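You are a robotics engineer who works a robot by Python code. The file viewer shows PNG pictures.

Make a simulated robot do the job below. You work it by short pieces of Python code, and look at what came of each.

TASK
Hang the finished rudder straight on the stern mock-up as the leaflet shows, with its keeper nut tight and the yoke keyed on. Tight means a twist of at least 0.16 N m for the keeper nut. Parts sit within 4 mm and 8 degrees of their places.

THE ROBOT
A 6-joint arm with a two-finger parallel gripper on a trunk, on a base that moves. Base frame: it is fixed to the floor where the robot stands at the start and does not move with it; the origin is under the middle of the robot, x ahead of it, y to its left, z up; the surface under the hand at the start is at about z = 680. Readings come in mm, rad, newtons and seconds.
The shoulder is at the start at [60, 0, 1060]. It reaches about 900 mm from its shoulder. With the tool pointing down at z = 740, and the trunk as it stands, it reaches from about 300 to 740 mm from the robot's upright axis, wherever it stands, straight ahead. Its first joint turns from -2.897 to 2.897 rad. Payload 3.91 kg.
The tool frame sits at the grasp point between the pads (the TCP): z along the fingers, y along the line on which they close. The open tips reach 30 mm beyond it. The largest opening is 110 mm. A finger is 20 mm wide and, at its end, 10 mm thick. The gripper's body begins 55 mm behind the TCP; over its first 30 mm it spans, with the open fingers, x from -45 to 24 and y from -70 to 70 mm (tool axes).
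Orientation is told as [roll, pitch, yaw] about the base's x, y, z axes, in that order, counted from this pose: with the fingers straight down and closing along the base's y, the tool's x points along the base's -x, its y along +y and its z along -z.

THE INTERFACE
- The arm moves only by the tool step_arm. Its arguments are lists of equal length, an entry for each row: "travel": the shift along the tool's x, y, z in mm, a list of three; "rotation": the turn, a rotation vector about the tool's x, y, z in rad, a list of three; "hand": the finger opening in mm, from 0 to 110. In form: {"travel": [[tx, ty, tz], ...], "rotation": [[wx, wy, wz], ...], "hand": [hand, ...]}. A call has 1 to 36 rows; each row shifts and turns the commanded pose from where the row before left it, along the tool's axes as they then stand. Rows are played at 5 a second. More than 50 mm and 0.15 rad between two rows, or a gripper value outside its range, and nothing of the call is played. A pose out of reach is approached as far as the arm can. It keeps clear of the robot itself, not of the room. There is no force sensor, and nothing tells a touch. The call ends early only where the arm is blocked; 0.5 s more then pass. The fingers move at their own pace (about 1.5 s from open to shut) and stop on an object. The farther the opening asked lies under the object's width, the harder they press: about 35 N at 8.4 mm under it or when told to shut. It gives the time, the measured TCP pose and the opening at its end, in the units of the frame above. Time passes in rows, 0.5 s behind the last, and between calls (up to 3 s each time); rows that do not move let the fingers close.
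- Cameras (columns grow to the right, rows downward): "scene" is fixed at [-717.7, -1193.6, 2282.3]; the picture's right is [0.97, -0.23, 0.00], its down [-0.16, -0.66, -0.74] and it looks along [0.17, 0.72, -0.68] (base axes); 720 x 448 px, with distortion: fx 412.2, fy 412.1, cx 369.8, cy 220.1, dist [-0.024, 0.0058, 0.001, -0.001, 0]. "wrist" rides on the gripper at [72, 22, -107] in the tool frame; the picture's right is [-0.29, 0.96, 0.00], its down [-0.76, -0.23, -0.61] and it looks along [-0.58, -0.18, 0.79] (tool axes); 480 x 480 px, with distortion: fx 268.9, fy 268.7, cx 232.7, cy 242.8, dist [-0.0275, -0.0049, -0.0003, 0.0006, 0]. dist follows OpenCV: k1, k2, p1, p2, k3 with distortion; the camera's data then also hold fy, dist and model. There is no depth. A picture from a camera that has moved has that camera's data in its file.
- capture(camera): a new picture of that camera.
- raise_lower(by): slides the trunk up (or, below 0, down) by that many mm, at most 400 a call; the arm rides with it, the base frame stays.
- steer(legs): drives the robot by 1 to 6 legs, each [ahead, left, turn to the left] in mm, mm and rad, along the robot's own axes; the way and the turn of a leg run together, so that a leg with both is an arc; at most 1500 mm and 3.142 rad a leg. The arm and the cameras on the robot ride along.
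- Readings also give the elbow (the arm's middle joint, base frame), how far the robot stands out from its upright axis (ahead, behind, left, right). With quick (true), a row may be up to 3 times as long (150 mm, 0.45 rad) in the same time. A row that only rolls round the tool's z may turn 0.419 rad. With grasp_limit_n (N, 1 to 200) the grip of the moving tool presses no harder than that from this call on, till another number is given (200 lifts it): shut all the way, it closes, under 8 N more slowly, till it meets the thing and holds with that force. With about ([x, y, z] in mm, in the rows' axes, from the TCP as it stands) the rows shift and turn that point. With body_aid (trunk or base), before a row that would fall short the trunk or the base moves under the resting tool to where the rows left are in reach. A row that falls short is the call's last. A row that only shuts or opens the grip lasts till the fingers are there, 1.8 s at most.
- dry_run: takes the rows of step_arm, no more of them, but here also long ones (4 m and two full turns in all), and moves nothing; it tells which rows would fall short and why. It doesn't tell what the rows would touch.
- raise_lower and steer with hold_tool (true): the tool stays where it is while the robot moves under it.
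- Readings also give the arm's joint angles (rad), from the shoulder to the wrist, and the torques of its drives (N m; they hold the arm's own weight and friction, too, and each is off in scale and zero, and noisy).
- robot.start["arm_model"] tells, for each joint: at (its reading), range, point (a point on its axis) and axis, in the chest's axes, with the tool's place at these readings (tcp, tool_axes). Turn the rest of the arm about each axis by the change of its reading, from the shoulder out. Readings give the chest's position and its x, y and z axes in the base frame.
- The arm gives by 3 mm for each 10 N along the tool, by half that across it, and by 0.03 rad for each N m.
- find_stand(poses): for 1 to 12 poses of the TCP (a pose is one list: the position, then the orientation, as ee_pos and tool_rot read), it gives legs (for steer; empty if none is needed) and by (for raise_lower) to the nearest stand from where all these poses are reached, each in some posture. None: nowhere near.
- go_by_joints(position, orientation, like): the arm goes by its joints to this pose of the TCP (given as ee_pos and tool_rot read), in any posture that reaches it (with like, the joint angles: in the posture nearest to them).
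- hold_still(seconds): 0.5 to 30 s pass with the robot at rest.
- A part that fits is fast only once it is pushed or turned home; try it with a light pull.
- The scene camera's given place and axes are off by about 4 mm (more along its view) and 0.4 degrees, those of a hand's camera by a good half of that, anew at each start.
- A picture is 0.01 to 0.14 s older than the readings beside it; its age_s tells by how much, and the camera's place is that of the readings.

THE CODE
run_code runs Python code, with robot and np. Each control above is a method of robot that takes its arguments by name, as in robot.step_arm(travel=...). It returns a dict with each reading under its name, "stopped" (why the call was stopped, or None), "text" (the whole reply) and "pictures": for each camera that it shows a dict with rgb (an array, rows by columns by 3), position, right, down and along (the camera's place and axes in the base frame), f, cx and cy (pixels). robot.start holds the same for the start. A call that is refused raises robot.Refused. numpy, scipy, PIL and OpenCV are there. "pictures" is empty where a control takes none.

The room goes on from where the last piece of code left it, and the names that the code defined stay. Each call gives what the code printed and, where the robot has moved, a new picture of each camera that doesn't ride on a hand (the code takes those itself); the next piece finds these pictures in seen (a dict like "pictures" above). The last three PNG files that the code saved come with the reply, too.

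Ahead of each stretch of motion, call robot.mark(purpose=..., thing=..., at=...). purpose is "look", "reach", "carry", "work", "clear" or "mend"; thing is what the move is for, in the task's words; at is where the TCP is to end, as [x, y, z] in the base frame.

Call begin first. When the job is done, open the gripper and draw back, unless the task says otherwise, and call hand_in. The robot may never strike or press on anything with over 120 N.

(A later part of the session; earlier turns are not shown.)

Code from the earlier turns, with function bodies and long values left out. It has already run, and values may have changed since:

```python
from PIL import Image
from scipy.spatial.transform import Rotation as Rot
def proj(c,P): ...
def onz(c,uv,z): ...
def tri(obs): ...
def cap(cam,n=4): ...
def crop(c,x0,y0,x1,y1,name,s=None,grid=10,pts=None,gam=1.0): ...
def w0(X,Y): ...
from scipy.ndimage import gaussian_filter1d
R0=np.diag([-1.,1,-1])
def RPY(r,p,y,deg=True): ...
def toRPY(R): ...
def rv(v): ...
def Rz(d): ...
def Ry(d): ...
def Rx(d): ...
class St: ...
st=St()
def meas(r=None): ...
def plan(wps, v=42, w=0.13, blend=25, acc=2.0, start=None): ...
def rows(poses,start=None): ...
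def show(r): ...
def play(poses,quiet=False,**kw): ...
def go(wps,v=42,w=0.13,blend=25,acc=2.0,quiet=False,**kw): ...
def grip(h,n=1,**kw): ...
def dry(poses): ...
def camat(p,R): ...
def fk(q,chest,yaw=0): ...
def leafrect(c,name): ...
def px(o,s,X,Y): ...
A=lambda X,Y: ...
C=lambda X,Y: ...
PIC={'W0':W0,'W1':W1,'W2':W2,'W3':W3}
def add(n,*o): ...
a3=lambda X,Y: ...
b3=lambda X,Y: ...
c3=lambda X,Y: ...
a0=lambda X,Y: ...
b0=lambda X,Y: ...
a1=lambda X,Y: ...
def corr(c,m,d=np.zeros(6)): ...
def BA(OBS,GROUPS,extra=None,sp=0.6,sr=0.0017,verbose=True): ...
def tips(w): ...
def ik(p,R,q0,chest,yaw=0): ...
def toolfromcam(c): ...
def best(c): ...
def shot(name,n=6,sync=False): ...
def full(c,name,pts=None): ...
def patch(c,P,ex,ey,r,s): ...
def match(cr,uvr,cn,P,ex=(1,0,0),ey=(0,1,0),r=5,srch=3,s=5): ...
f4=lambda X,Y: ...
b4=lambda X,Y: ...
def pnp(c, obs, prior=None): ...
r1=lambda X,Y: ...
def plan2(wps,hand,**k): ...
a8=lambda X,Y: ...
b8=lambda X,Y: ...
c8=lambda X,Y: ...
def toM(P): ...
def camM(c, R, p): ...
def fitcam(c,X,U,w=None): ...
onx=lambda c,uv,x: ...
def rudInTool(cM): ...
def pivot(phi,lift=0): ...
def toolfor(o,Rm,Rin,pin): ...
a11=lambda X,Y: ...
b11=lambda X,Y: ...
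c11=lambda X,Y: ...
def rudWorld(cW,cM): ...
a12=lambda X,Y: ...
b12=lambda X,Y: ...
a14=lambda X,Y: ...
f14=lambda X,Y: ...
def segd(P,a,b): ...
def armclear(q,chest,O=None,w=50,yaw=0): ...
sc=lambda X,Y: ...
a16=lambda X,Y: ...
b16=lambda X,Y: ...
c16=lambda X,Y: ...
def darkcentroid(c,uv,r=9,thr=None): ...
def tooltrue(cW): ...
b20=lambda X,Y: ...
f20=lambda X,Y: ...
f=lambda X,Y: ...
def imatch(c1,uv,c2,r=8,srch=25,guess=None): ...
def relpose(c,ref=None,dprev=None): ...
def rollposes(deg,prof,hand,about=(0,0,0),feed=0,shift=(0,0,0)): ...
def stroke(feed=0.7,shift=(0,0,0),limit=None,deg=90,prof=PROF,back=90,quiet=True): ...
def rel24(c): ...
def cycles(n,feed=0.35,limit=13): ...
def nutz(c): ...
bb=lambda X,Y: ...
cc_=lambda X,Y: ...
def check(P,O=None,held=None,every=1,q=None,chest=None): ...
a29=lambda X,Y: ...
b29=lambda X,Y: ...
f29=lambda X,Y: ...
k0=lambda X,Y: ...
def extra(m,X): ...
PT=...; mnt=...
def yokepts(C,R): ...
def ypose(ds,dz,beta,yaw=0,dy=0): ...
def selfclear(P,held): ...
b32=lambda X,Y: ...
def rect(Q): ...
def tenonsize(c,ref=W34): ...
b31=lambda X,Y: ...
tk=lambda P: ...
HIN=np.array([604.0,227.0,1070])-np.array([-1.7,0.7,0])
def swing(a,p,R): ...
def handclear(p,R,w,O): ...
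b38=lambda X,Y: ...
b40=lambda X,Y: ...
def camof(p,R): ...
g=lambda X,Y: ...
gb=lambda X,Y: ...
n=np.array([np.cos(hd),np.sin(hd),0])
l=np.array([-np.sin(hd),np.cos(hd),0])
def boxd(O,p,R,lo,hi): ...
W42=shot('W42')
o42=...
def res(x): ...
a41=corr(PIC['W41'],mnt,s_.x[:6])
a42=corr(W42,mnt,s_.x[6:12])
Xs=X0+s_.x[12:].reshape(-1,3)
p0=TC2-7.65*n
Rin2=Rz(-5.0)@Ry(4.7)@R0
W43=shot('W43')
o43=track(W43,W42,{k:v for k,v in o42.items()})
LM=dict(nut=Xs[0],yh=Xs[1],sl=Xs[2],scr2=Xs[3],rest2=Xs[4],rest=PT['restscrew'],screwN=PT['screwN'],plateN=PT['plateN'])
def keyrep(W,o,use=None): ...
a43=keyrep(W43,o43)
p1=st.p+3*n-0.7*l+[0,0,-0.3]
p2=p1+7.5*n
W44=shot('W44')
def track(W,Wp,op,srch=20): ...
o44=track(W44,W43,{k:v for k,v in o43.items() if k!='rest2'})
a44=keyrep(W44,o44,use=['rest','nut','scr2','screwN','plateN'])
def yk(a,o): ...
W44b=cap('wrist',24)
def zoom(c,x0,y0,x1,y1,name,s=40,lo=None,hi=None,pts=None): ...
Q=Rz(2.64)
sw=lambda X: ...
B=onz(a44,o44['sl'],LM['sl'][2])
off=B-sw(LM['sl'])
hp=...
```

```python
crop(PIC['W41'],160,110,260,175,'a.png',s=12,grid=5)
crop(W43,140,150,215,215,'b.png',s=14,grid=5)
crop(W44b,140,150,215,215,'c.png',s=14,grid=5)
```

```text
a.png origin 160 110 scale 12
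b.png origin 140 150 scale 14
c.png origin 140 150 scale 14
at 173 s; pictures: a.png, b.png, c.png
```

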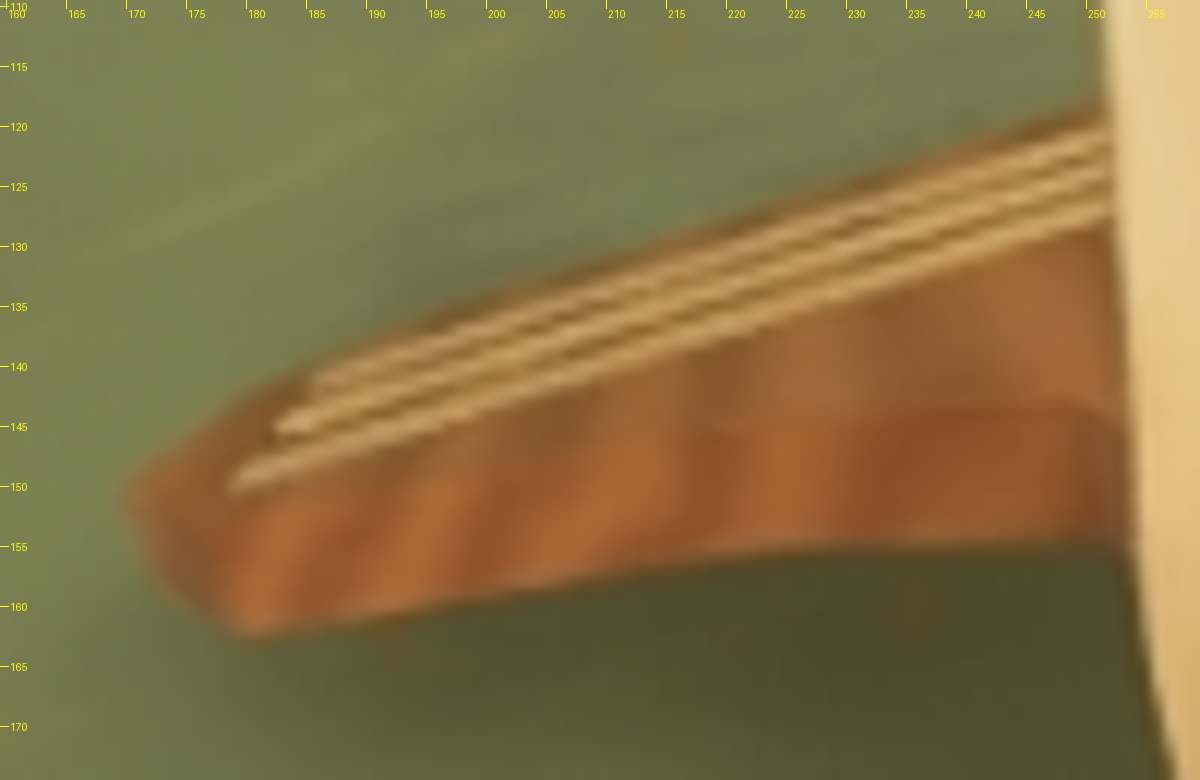

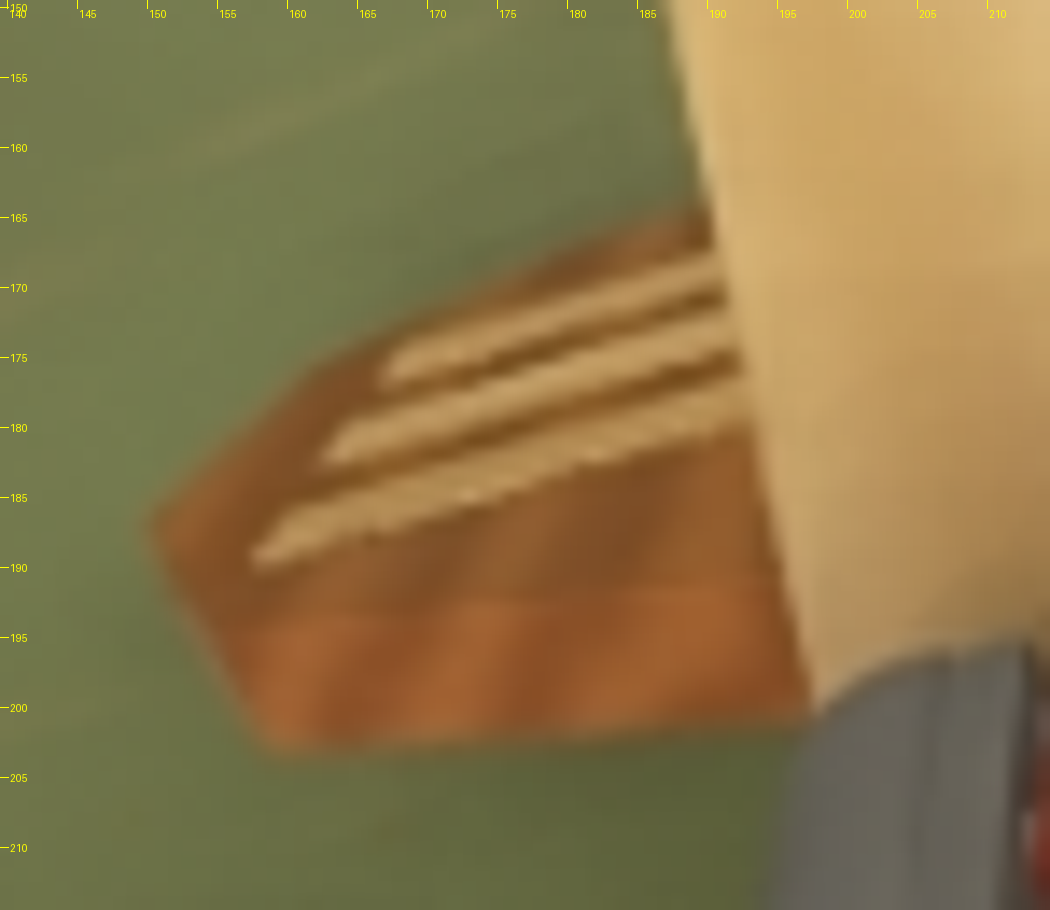

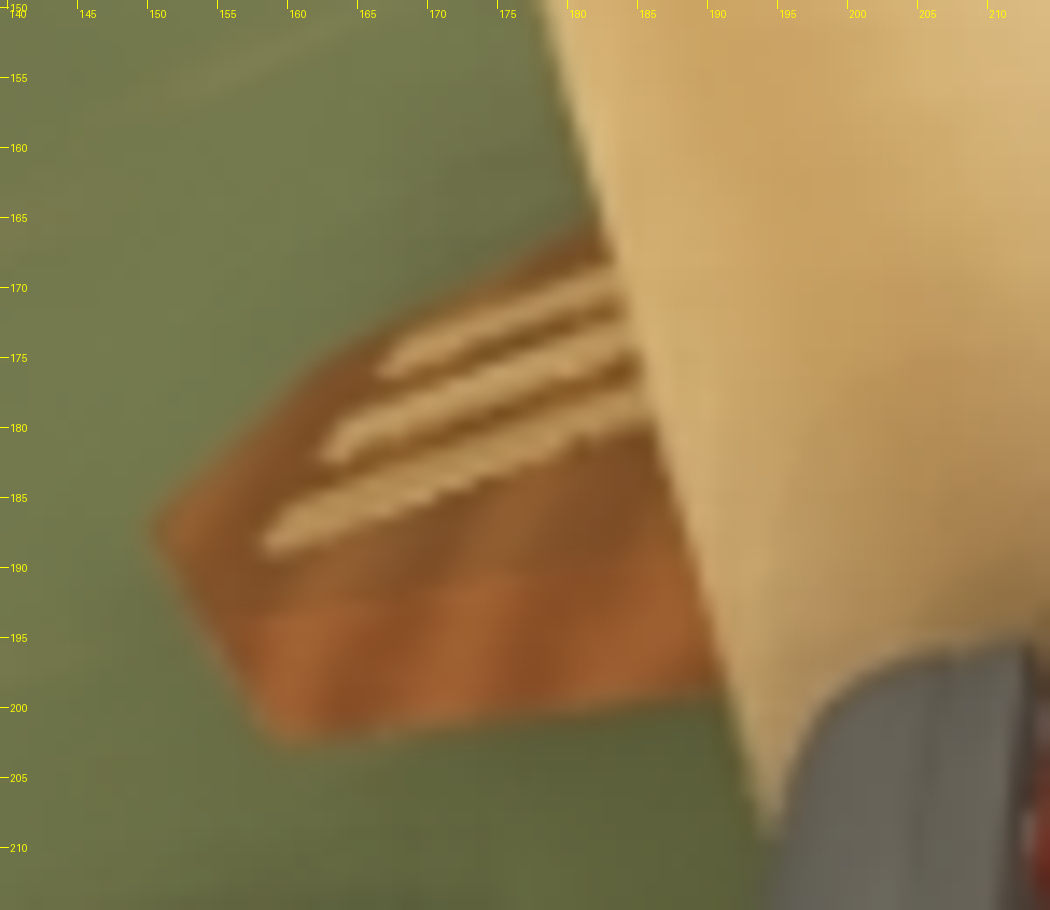

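```python
b41_=dict(st=px((160,110),12,229,493),co=px((160,110),12,240,637))
b43_=dict(st=px((140,150),14,250,570),co=px((140,150),14,268,756))
BL={}
for k in b41_:
    BL[k],e=tri([(a41,b41_[k]),(a43,b43_[k])]);print(k,BL[k],e)
def yawof(X,side):  # side: -1 near face, +1 far face (half thickness 7.65)
    d=(X-HIN)[:2];r=np.linalg.norm(d);return np.degrees(np.arctan2(d[0],-d[1])-np.arcsin(side*7.65/r))
print('HIN',HIN,yawof(BL['st'],-1),yawof(BL['co'],1))
def blade(W,a,Wp,bp):
    b={}
    for k,u in bp.items():
        b[k],m=imatch(Wp,u,W,r=6,srch=15);X=onz(a,b[k],BL[k][2]);print(k,b[k].round(1),'%.2f'%m,X,'yaw %.2f'%yawof(X,-1 if k=='st' else 1))
    return b
b44_=blade(W44b,a44,W43,b43_)
```

```text
st [581.29  40.   812.05] [array([-0.1, -0.1]), array([0.1, 0.1])]
co [597.26  37.56 828.6 ] [array([0.1, 0.1]), array([-0.1, -0.1])]
HIN [ 605.7  226.3 1070. ] -5.130129870338776 -4.882378948935954
st [157.9 189.3] 0.95 [589.36  40.03 812.05] yaw -2.67
co [158.8 202.7] 0.99 [605.5   37.13 828.6 ] yaw -2.38
at 173 s; pictures: none, as the robot has not moved
```

```python
HT=np.array([603.5,227.2,1070.])
def yawof(X,side):
    d=(X-HT)[:2];r=np.linalg.norm(d);return np.degrees(np.arctan2(d[0],-d[1])-np.arcsin(side*7.65/r))
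def hv(a): a=np.radians(a);return np.array([np.cos(a),np.sin(a),0]),np.array([-np.sin(a),np.cos(a),0])
M=st.p+47.3*n-0.75*l
n2,l2=hv(-1.8);Rin3=Rz(-1.8)@Ry(4.7)@R0
p1=M-0.7*l-47.3*n2+0.75*l2;p2=p1+5*n2;print(st.p,p1,p2)
robot.mark(purpose='work',thing='key',at=list(p2.round(0)))
play(plan2([(p1,Rin3),(p2,Rin3)],0,v=2.5,w=0.03,blend=1))
W45=shot('W45',12)
o45=track(W45,W44,o44)
FIX=['rest','nut','scr2','screwN','plateN']
a45=keyrep(W45,o45,use=FIX);yk(a45,o45);b45_=blade(W45,a45,W44b,b44_)
crop(W45,205,220,285,300,'a.png',s=14,grid=5,gam=0.7)
zoom(W45,228,258,258,288,'b.png',lo=10,hi=170)
```

```text
[ 549.51  195.25 1105.7 ] [ 549.25  191.91 1105.7 ] [ 554.25  191.76 1105.7 ]
t 174.4 stopped None pos [ 551.3  191.4 1107.5] err [-2.95 -0.36  1.8 ] rot err(deg) [-0.21  0.63  0.33] grip 16.7
  q [-0.377, 0.543, 0.0, 1.45, 0.035, 1.234, 0.386] tq [0.06, -15.65, 0.4, -6.06, -0.11, -0.01, 0.06] chest [86.3, 26.8, 1149.3]
W45 cam-tool [ 553.48  190.85 1108.23] -cmd [-0.77 -0.91  2.53] [-0.2   0.48  0.18] | read-cmd [-2.95 -0.36  1.8 ] [-0.21  0.63  0.33]
rest [ 79.73 155.21] 0.96; nut [328.45 208.25] 0.99; yh [195.79  99.23] 0.99; sl [230.06 266.52] 0.98; scr2 [367.91  66.37] 0.98; screwN [262.14 105.25] 1.00; plateN [251.68  99.37] 0.98; 
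tool [ 553.31  192.11 1108.13] [-0.94  0.35  2.43] [-0.11  0.48  0.25] res {'rest': array([ 0. , -0.1]), 'nut': array([ 0.2, -0.1]), 'yh': array([ 18.9, -14.9]), 'sl': array([-0.8, -6.6]), 'scr2': array([-0.1, -0. ]), 'screwN': array([-0. ,  0.1]), 'plateN': array([-0., -0.])}
key bottom at s 12.5 n -27.68 lat -2.39 z 1074.99
key bottom at s 51 n 10.75 lat -0.08 z 1074.88
yh [ 493.61  190.91 1073.56] [  3.05 -11.06   0.  ] sl [ 5.51 -1.32  0.  ] swing by yh 5.59
st [157.4 187.4] 0.95 [598.13  39.84 812.05] yaw 0.70
co [157.9 200.7] 0.98 [614.2   37.37 828.6 ] yaw 0.92
a.png origin 205 220 scale 14
b.png origin 228 258 scale 40
at 174 s; pictures: scene, a.png, b.png
```

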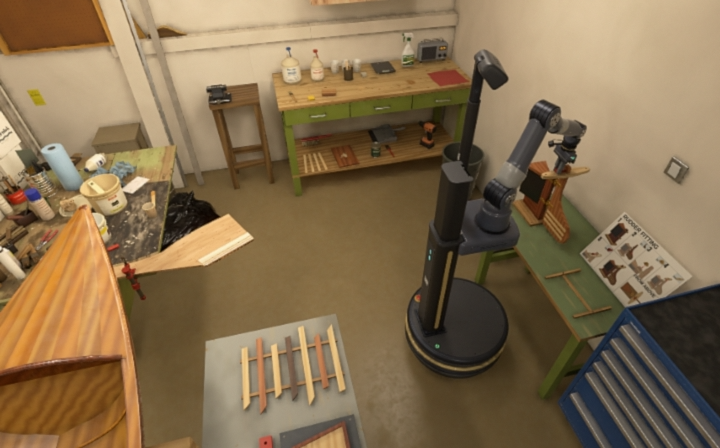

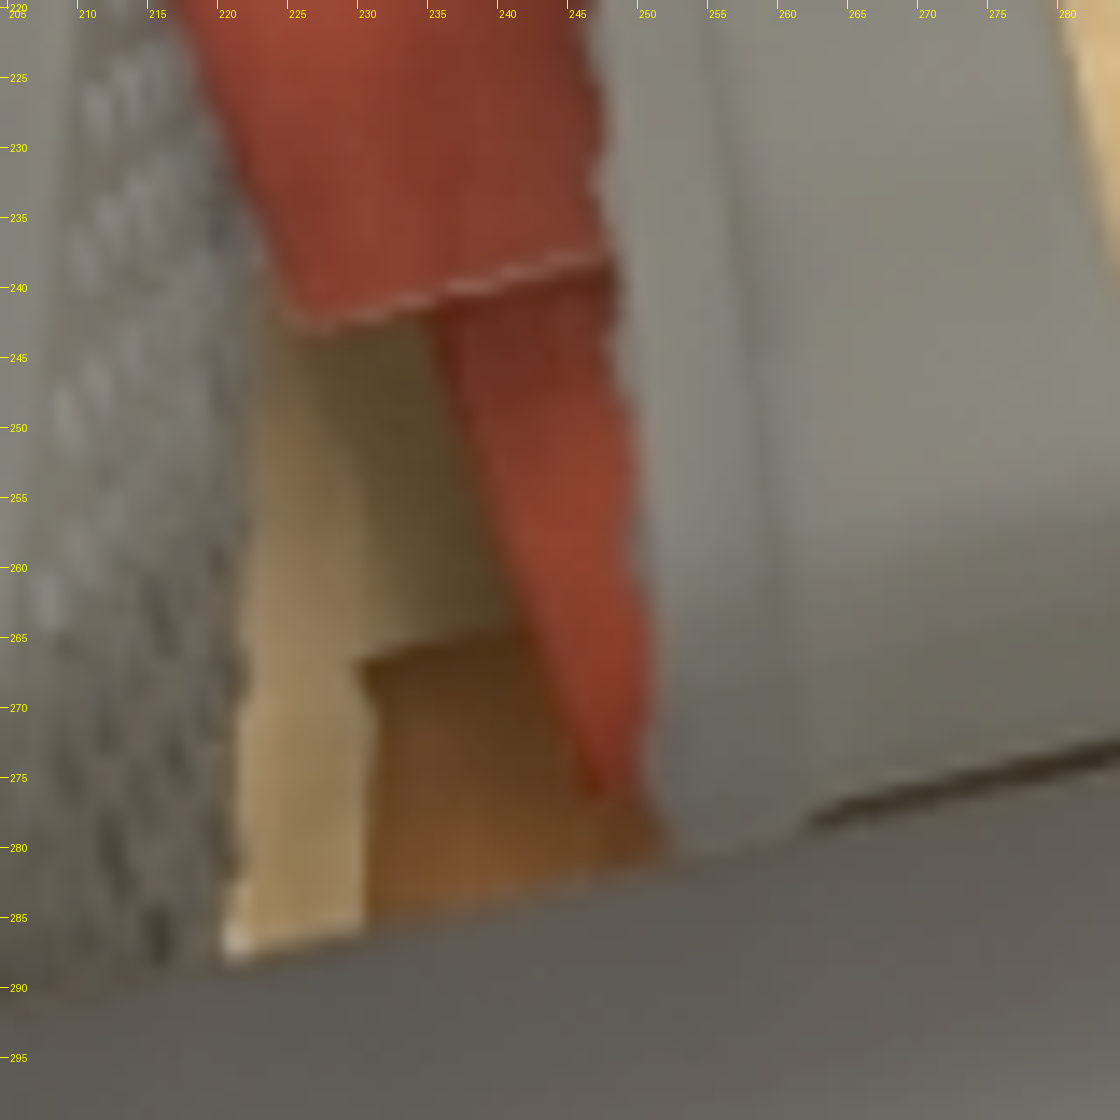

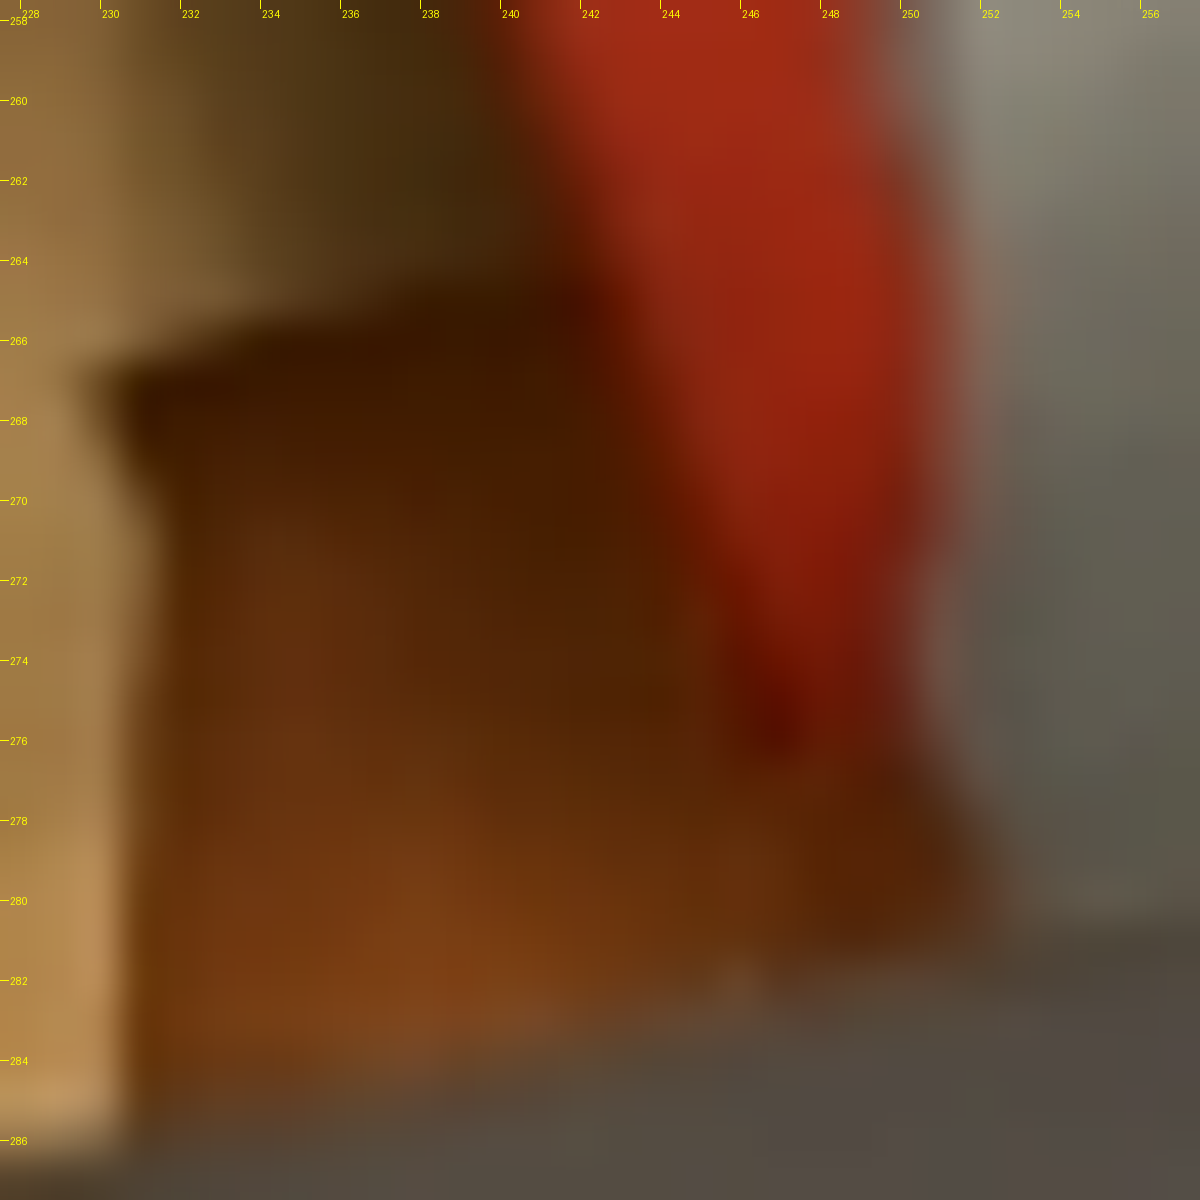

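```python
from scipy.ndimage import map_coordinates
def rectimg(c,rgb,yaw,z=1073.56,s0=-140,s1=10,t0=-70,t1=-5,res=0.15):
    nn,ll=hv(yaw);S,T=np.meshgrid(np.arange(s0,s1,res),np.arange(t0,t1,res))
    X=HT+S[...,None]*nn+T[...,None]*ll;X[...,2]=z
    U=proj(c,X.reshape(-1,3));return np.stack([map_coordinates(rgb[...,k].astype(np.float32),[U[:,1],U[:,0]],order=3,mode='nearest').reshape(S.shape) for k in range(3)],-1)
ims=[rectimg(a,W['rgb'],y) for a,W,y in [(a42,W42,-4.3),(a43,W43,-4.3),(a44,W44b,-1.85),(a45,W45,0.8)]]
Image.fromarray(np.clip(np.vstack(ims),0,255).astype(np.uint8)).save('a.png')
def edges(im,res=0.15,s0=-140,t0=-70):
    G=im[...,0]*0.5+im[...,2]*0.5
    out={}
    def cross(v,rev=False):
        v=gaussian_filter1d(v,2);d=np.gradient(v)*(-1 if rev else 1);i=np.argmax(d);w=d[max(i-6,0):i+7].clip(0);return (w*np.arange(max(i-6,0),i+7)).sum()/w.sum()*res
    for s in (-125,-118,-105,-95,-85,-75):
        j=int((s-s0)/res);col=G[:,j-5:j+6].mean(1);a=cross(col[:200])+t0;out[s]=round(a,2)
    out['end']=round(cross(G[205:265,:120].mean(0))+s0,2)
    sub=G[180:300,120:260];w=np.clip((np.percentile(sub,85)-sub)/30-.5,0,1);Y,X=np.mgrid[:120,:140]
    out['hole']=(round((w*X).sum()/w.sum()*res+120*res+s0,2),round((w*Y).sum()/w.sum()*res+180*res+t0,2),round(2*np.sqrt(w.sum()/np.pi)*res,2))
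    return out
for im in ims: print({k:(tuple(map(float,v)) if isinstance(v,tuple) else float(v)) for k,v in edges(im).items()})
```

```text
{-125: -42.74, -118: -45.78, -105: -49.14, -95: -51.14, -85: -52.78, -75: -51.72, 'end': -128.61, 'hole': (-110.29, -34.06, 8.609999656677246)}
{-125: -42.64, -118: -45.66, -105: -49.1, -95: -51.04, -85: -52.72, -75: -54.7, 'end': -128.43, 'hole': (-110.41, -33.91, 8.550000190734863)}
{-125: -42.61, -118: -45.6, -105: -49.24, -95: -50.99, -85: -52.85, -75: -54.71, 'end': -127.71, 'hole': (-109.77, -33.97, 8.460000038146973)}
{-125: -43.67, -118: -46.68, -105: -50.13, -95: -51.92, -85: -53.68, -75: -55.52, 'end': -128.21, 'hole': (-110.28, -34.77, 8.460000038146973)}
at 174 s; pictures: a.png
```

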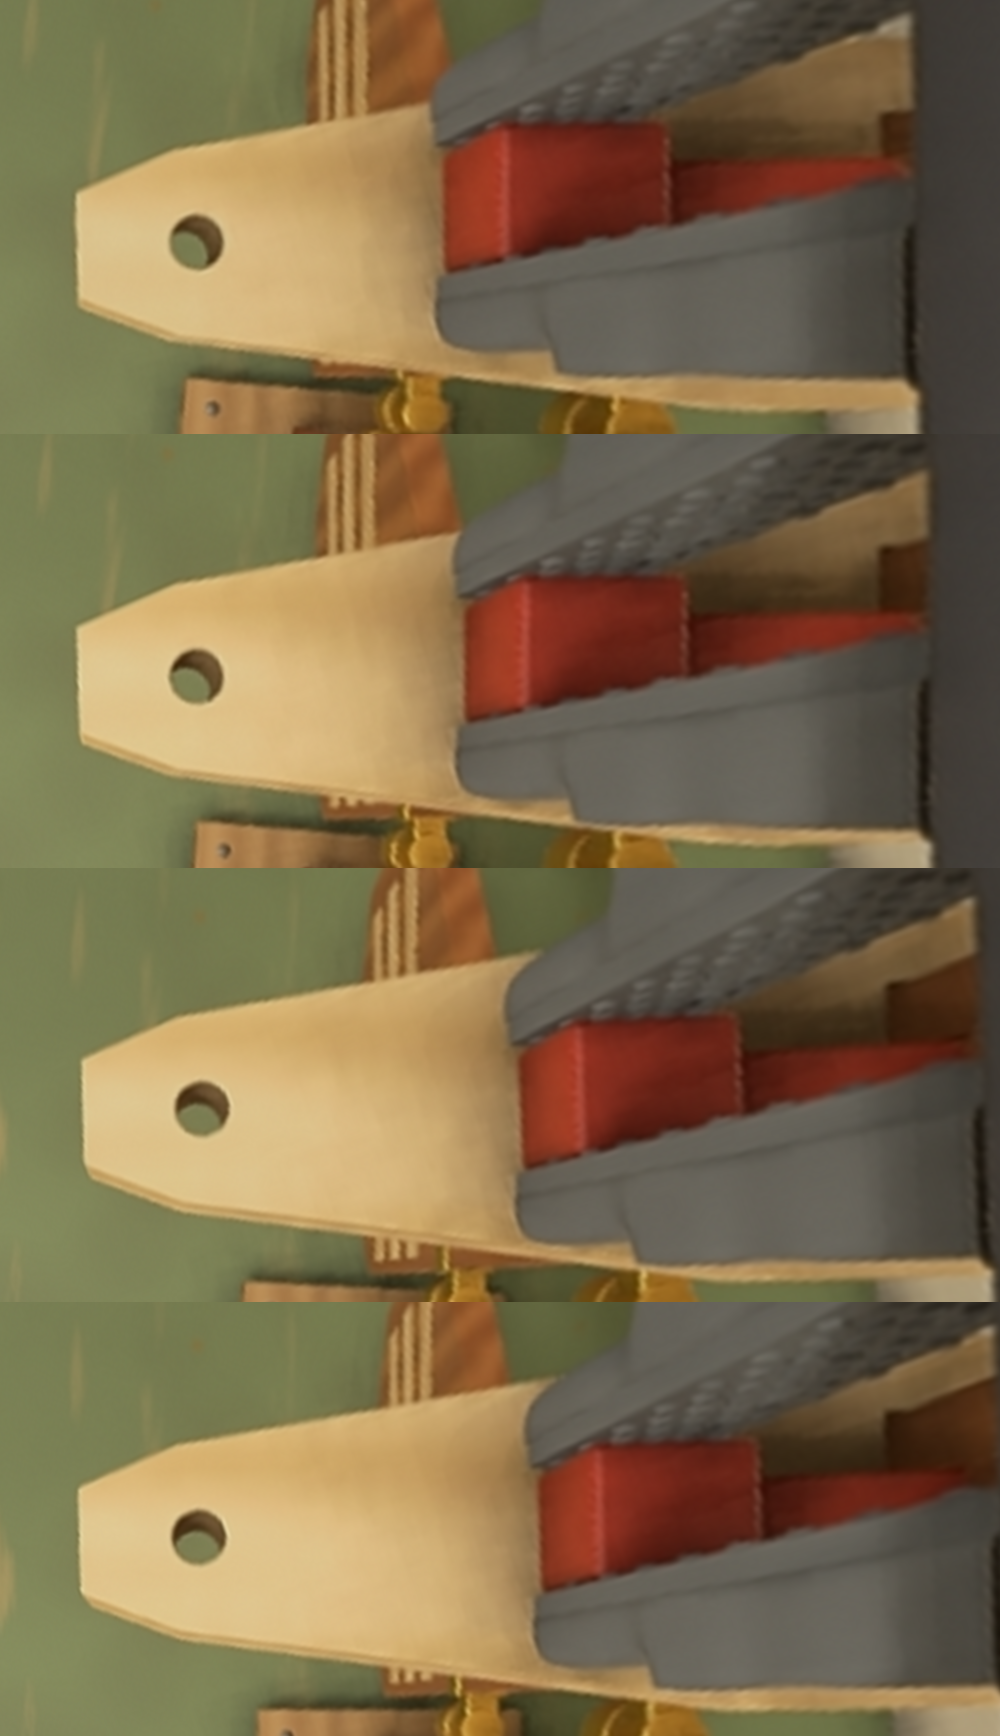

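```python
M=st.p+45*n2-0.75*l2
n3,l3=hv(0.8);Rin4=Rz(0.8)@Ry(4.6)@R0
p1=M-45*n3+0.75*l3+[0,0,0.3]-0.1*l3;p2=p1+7*n3;print(st.p,p1,p2)
robot.mark(purpose='work',thing='key',at=list(p2.round(0)))
P=plan2([(p1,Rin4)],0,v=2.5,w=0.03)
P+=[(p,R,0) for p,R,h in plan([(p2,Rin4)],v=2.5,start=(p1,Rin4,0))]
play(P)
W46=shot('W46',12)
o46=track(W46,W45,o45)
a46=keyrep(W46,o46,use=FIX);yk(a46,o46);b46_=blade(W46,a46,W45,b45_)
crop(W46,205,220,285,300,'a.png',s=14,grid=5,gam=0.7)
zoom(W46,225,250,258,285,'b.png',s=32,lo=10,hi=170)
```

```text
[ 554.25  191.76 1105.7 ] [ 554.2   189.62 1106.  ] [ 561.2   189.71 1106.  ]
t 176.4 stopped None pos [ 560.2  190.1 1107.1] err [-1.    0.39  1.1 ] rot err(deg) [ 0.05  0.27 -0.12] grip 16.7
  q [-0.37, 0.555, 0.0, 1.433, 0.031, 1.234, 0.34] tq [-0.69, -15.6, 0.62, -6.49, 0.13, -0.21, -0.01] chest [86.1, 26.6, 1149.4]
W46 cam-tool [ 559.79  190.33 1106.58] -cmd [-1.41  0.62  0.58] [ 0.05  0.35 -0.13] | read-cmd [-1.    0.39  1.1 ] [ 0.05  0.27 -0.12]
rest [ 73.88 144.04] 0.99; nut [327.77 202.98] 0.98; yh [175.79 105.39] 0.82; sl [230.6  266.57] 0.97; scr2 [368.36  66.25] 0.91; screwN [261.72 100.74] 0.91; plateN [251.26  94.68] 0.97; 
tool [ 560.41  190.19 1107.4 ] [-0.79  0.48  1.4 ] [ 0.06  0.32 -0.05] res {'rest': array([-0.1,  0.3]), 'nut': array([-0.1,  0.2]), 'yh': array([ 43. , -40.3]), 'sl': array([ -4.3, -15.4]), 'scr2': array([ 0.2, -0.1]), 'screwN': array([-0. ,  0.2]), 'plateN': array([ 0.1, -0.3])}
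key bottom at s 12.5 n -20.31 lat -3.06 z 1074.32
key bottom at s 51 n 18.00 lat 0.80 z 1074.37
yh [ 500.69  176.4  1073.56] [ 10.13 -25.57   0.  ] sl [13.16 -0.88  0.  ] swing by yh 13.49
st [161.  194.2] 0.94 [624.69  41.92 812.05] yaw 8.87
co [172.9 205.3] 0.69 [642.37  59.38 828.6 ] yaw 10.50
a.png origin 205 220 scale 14
b.png origin 225 250 scale 32
at 176 s; pictures: scene, a.png, b.png
```

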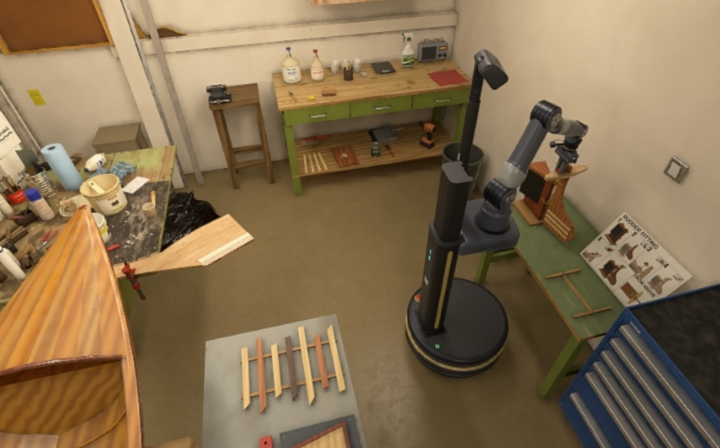

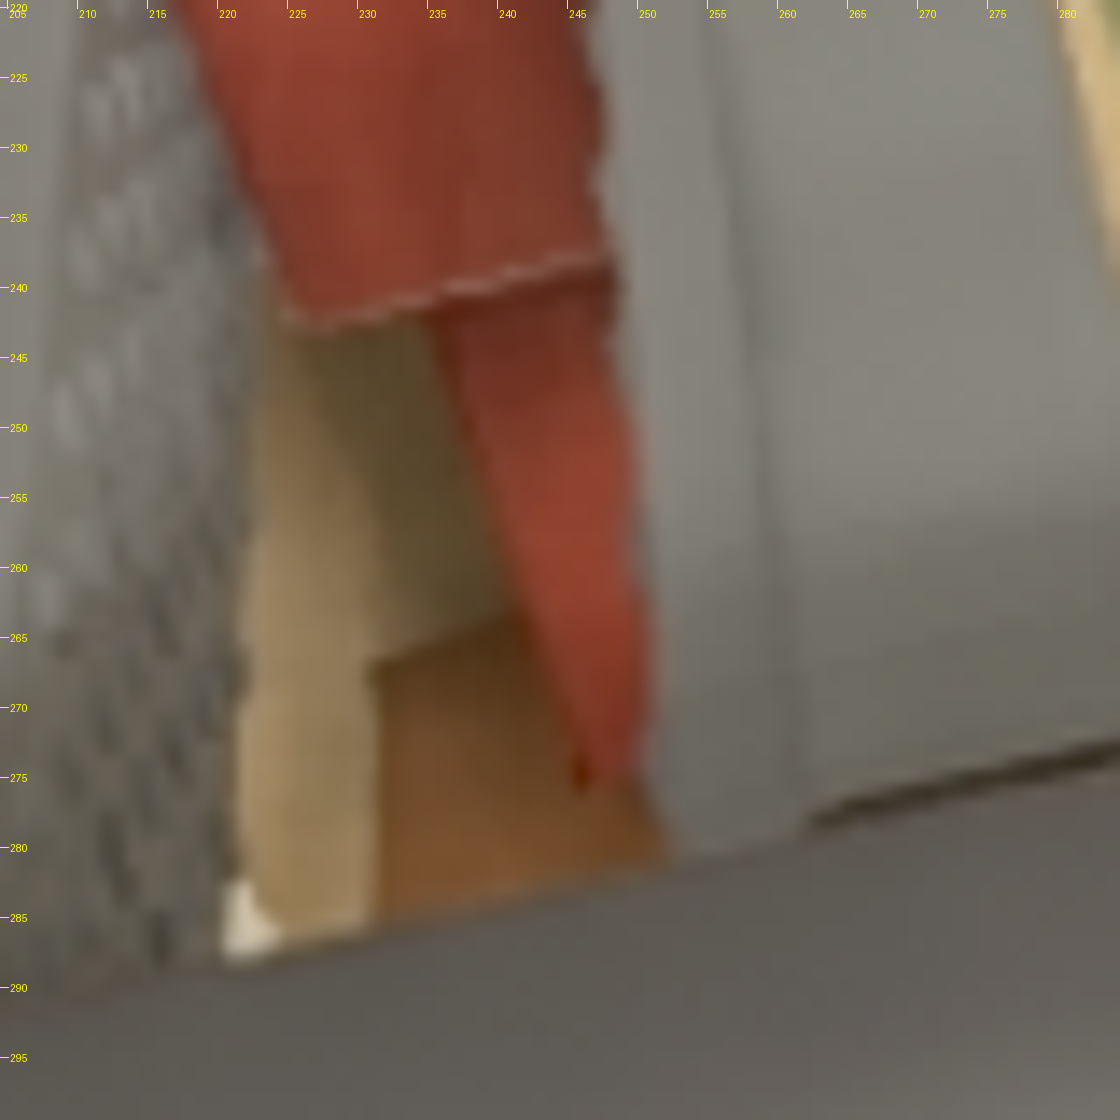

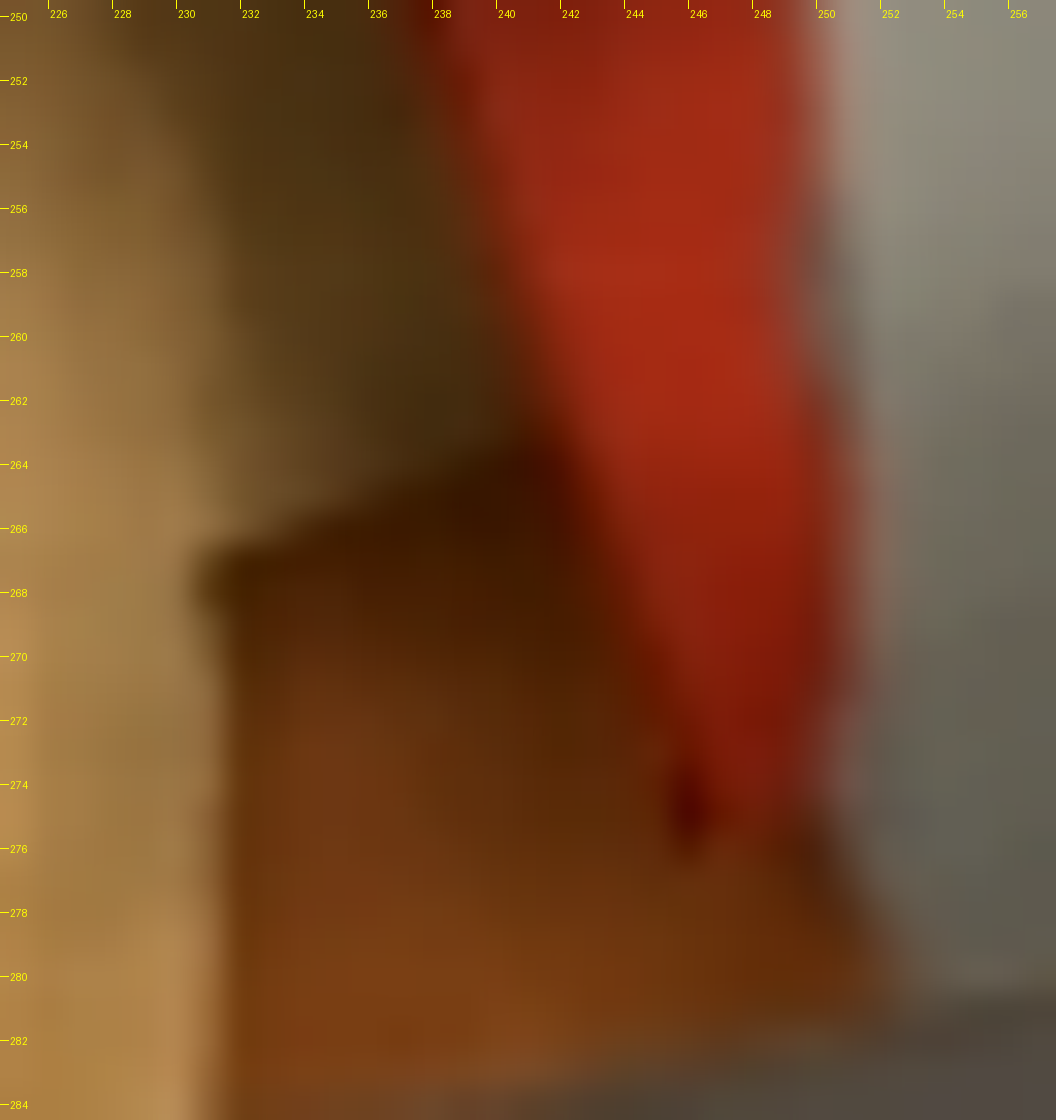

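```python
full(W46,'a.png',[])
crop(W46,135,60,235,225,'b.png',s=8,grid=5)
```

```text
a.png origin 0 0 scale 3
b.png origin 135 60 scale 8
at 176 s; pictures: a.png, b.png
```

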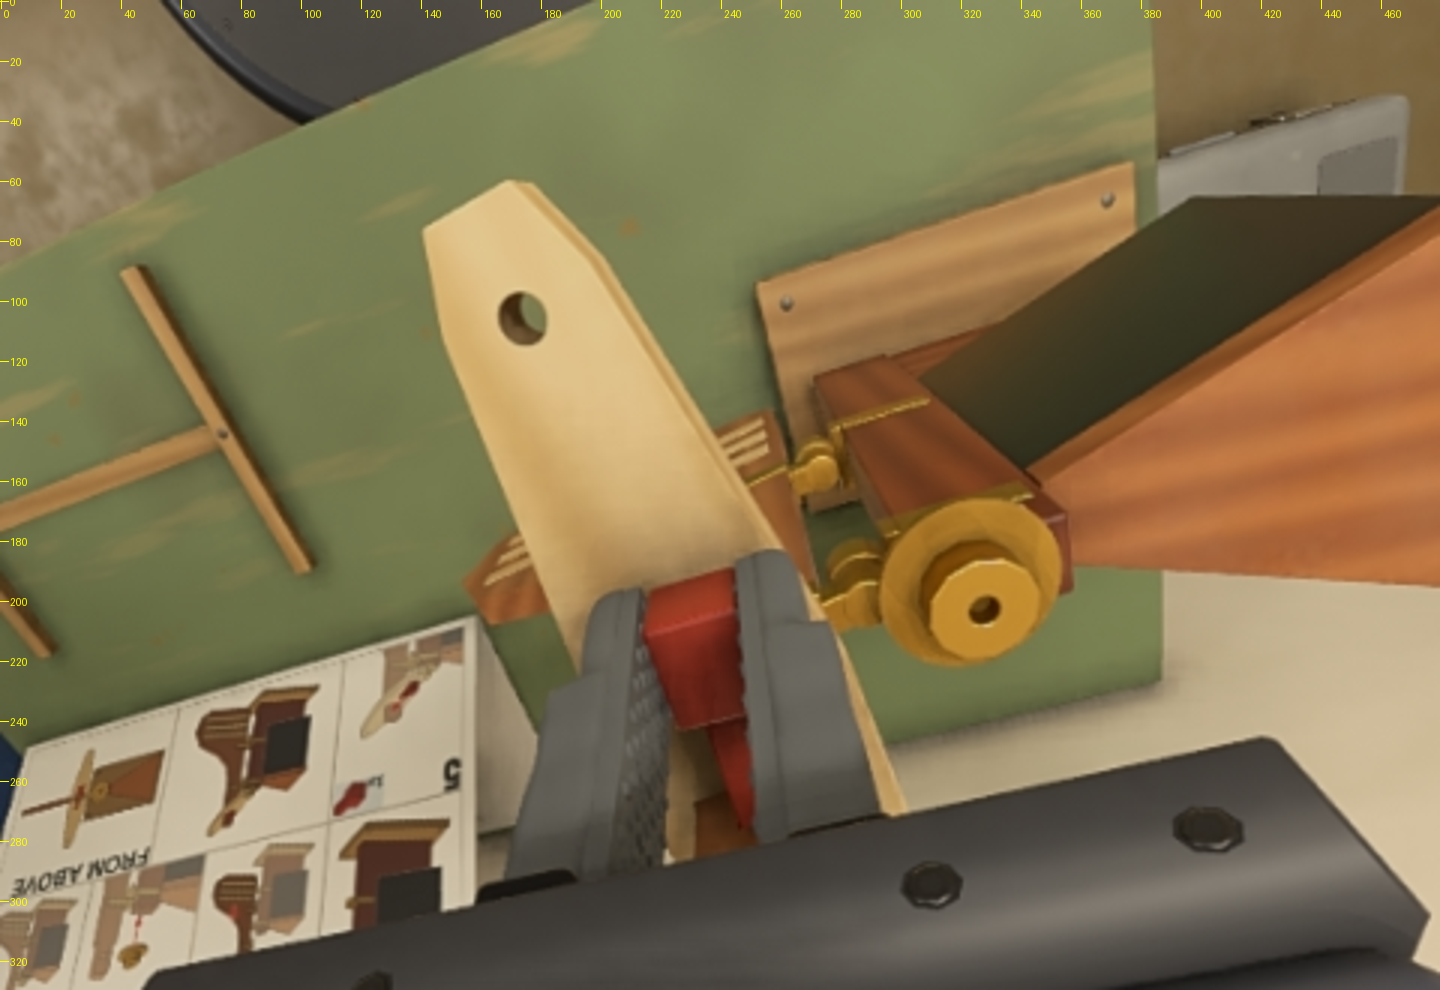

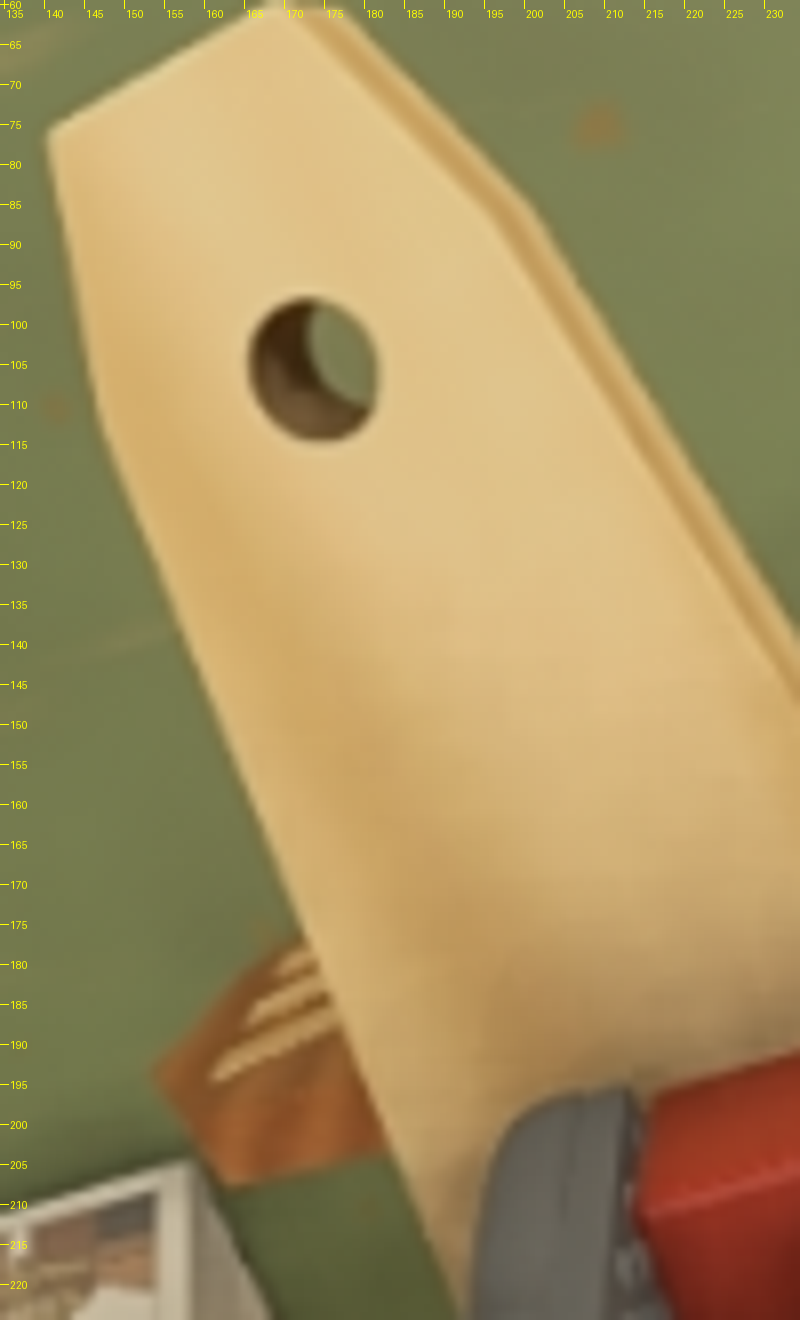

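```python
M=st.p+43.8*n3-0.75*l3
n4,l4=hv(8.9);Rin5=Rz(8.9)@Ry(4.6)@R0
p1=M-43.8*n4+0.75*l4+[0,0,0.4]-0.6*l4;print(st.p,p1)
robot.mark(purpose='mend',thing='key',at=list(p1.round(0)))
play(plan2([(p1,Rin5)],0,v=3,w=0.04))
W47=shot('W47',12)
def fixcam(W,ap=None,Wp=None,op=None,keys=FIX):
    a0=corr(W,mnt);o={}
    for k in keys:
        u,m=imatch(Wp,op[k],W,r={'nut':7}.get(k,4),srch=5,guess=proj(a0,LM[k])[0]);o[k]=u;print(k,u.round(1),'%.2f'%m,end='; ')
    print();return o
o47=fixcam(W47,a46,W46,o46);a47=keyrep(W47,o47)
full(W47,'a.png',[])
crop(W47,205,220,285,300,'b.png',s=14,grid=5,gam=0.7)
crop(W47,135,150,215,225,'c.png',s=12,grid=5)
```

```text
[ 561.2   189.71 1106.  ] [ 561.71  182.95 1106.4 ]
t 178.1 stopped None pos [ 560.7  183.1 1107. ] err [-1.01  0.15  0.6 ] rot err(deg) [0.05 0.4  0.09] grip 16.7
  q [-0.36, 0.552, 0.0, 1.436, 0.021, 1.237, 0.188] tq [-0.58, -16.05, 0.58, -5.8, -0.16, 0.04, 0.08] chest [86.2, 26.8, 1149.4]
W47 cam-tool [ 560.18  183.34 1107.02] -cmd [-1.53  0.39  0.62] [0.1  0.29 0.11] | read-cmd [-1.01  0.15  0.6 ] [0.05 0.4  0.09]
rest [ 67.2 117.9] 0.93; nut [328.3 212.2] 0.96; scr2 [372.   87.2] 0.96; screwN [266.4 103.9] 0.94; plateN [256.8  97. ] 0.98; 
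tool [ 560.91  183.32 1108.4 ] [-0.8   0.37  2.  ] [0.19 0.39 0.11] res {'rest': array([-0.2,  0.3]), 'nut': array([-0.1,  0.4]), 'scr2': array([0.1, 0.1]), 'screwN': array([-0. ,  0.2]), 'plateN': array([ 0.4, -0.9])}
key bottom at s 12.5 n -19.46 lat -7.97 z 1075.31
key bottom at s 51 n 17.89 lat 1.35 z 1075.34
a.png origin 0 0 scale 3
b.png origin 205 220 scale 14
c.png origin 135 150 scale 12
at 178 s; pictures: scene, a.png, b.png, c.png
```

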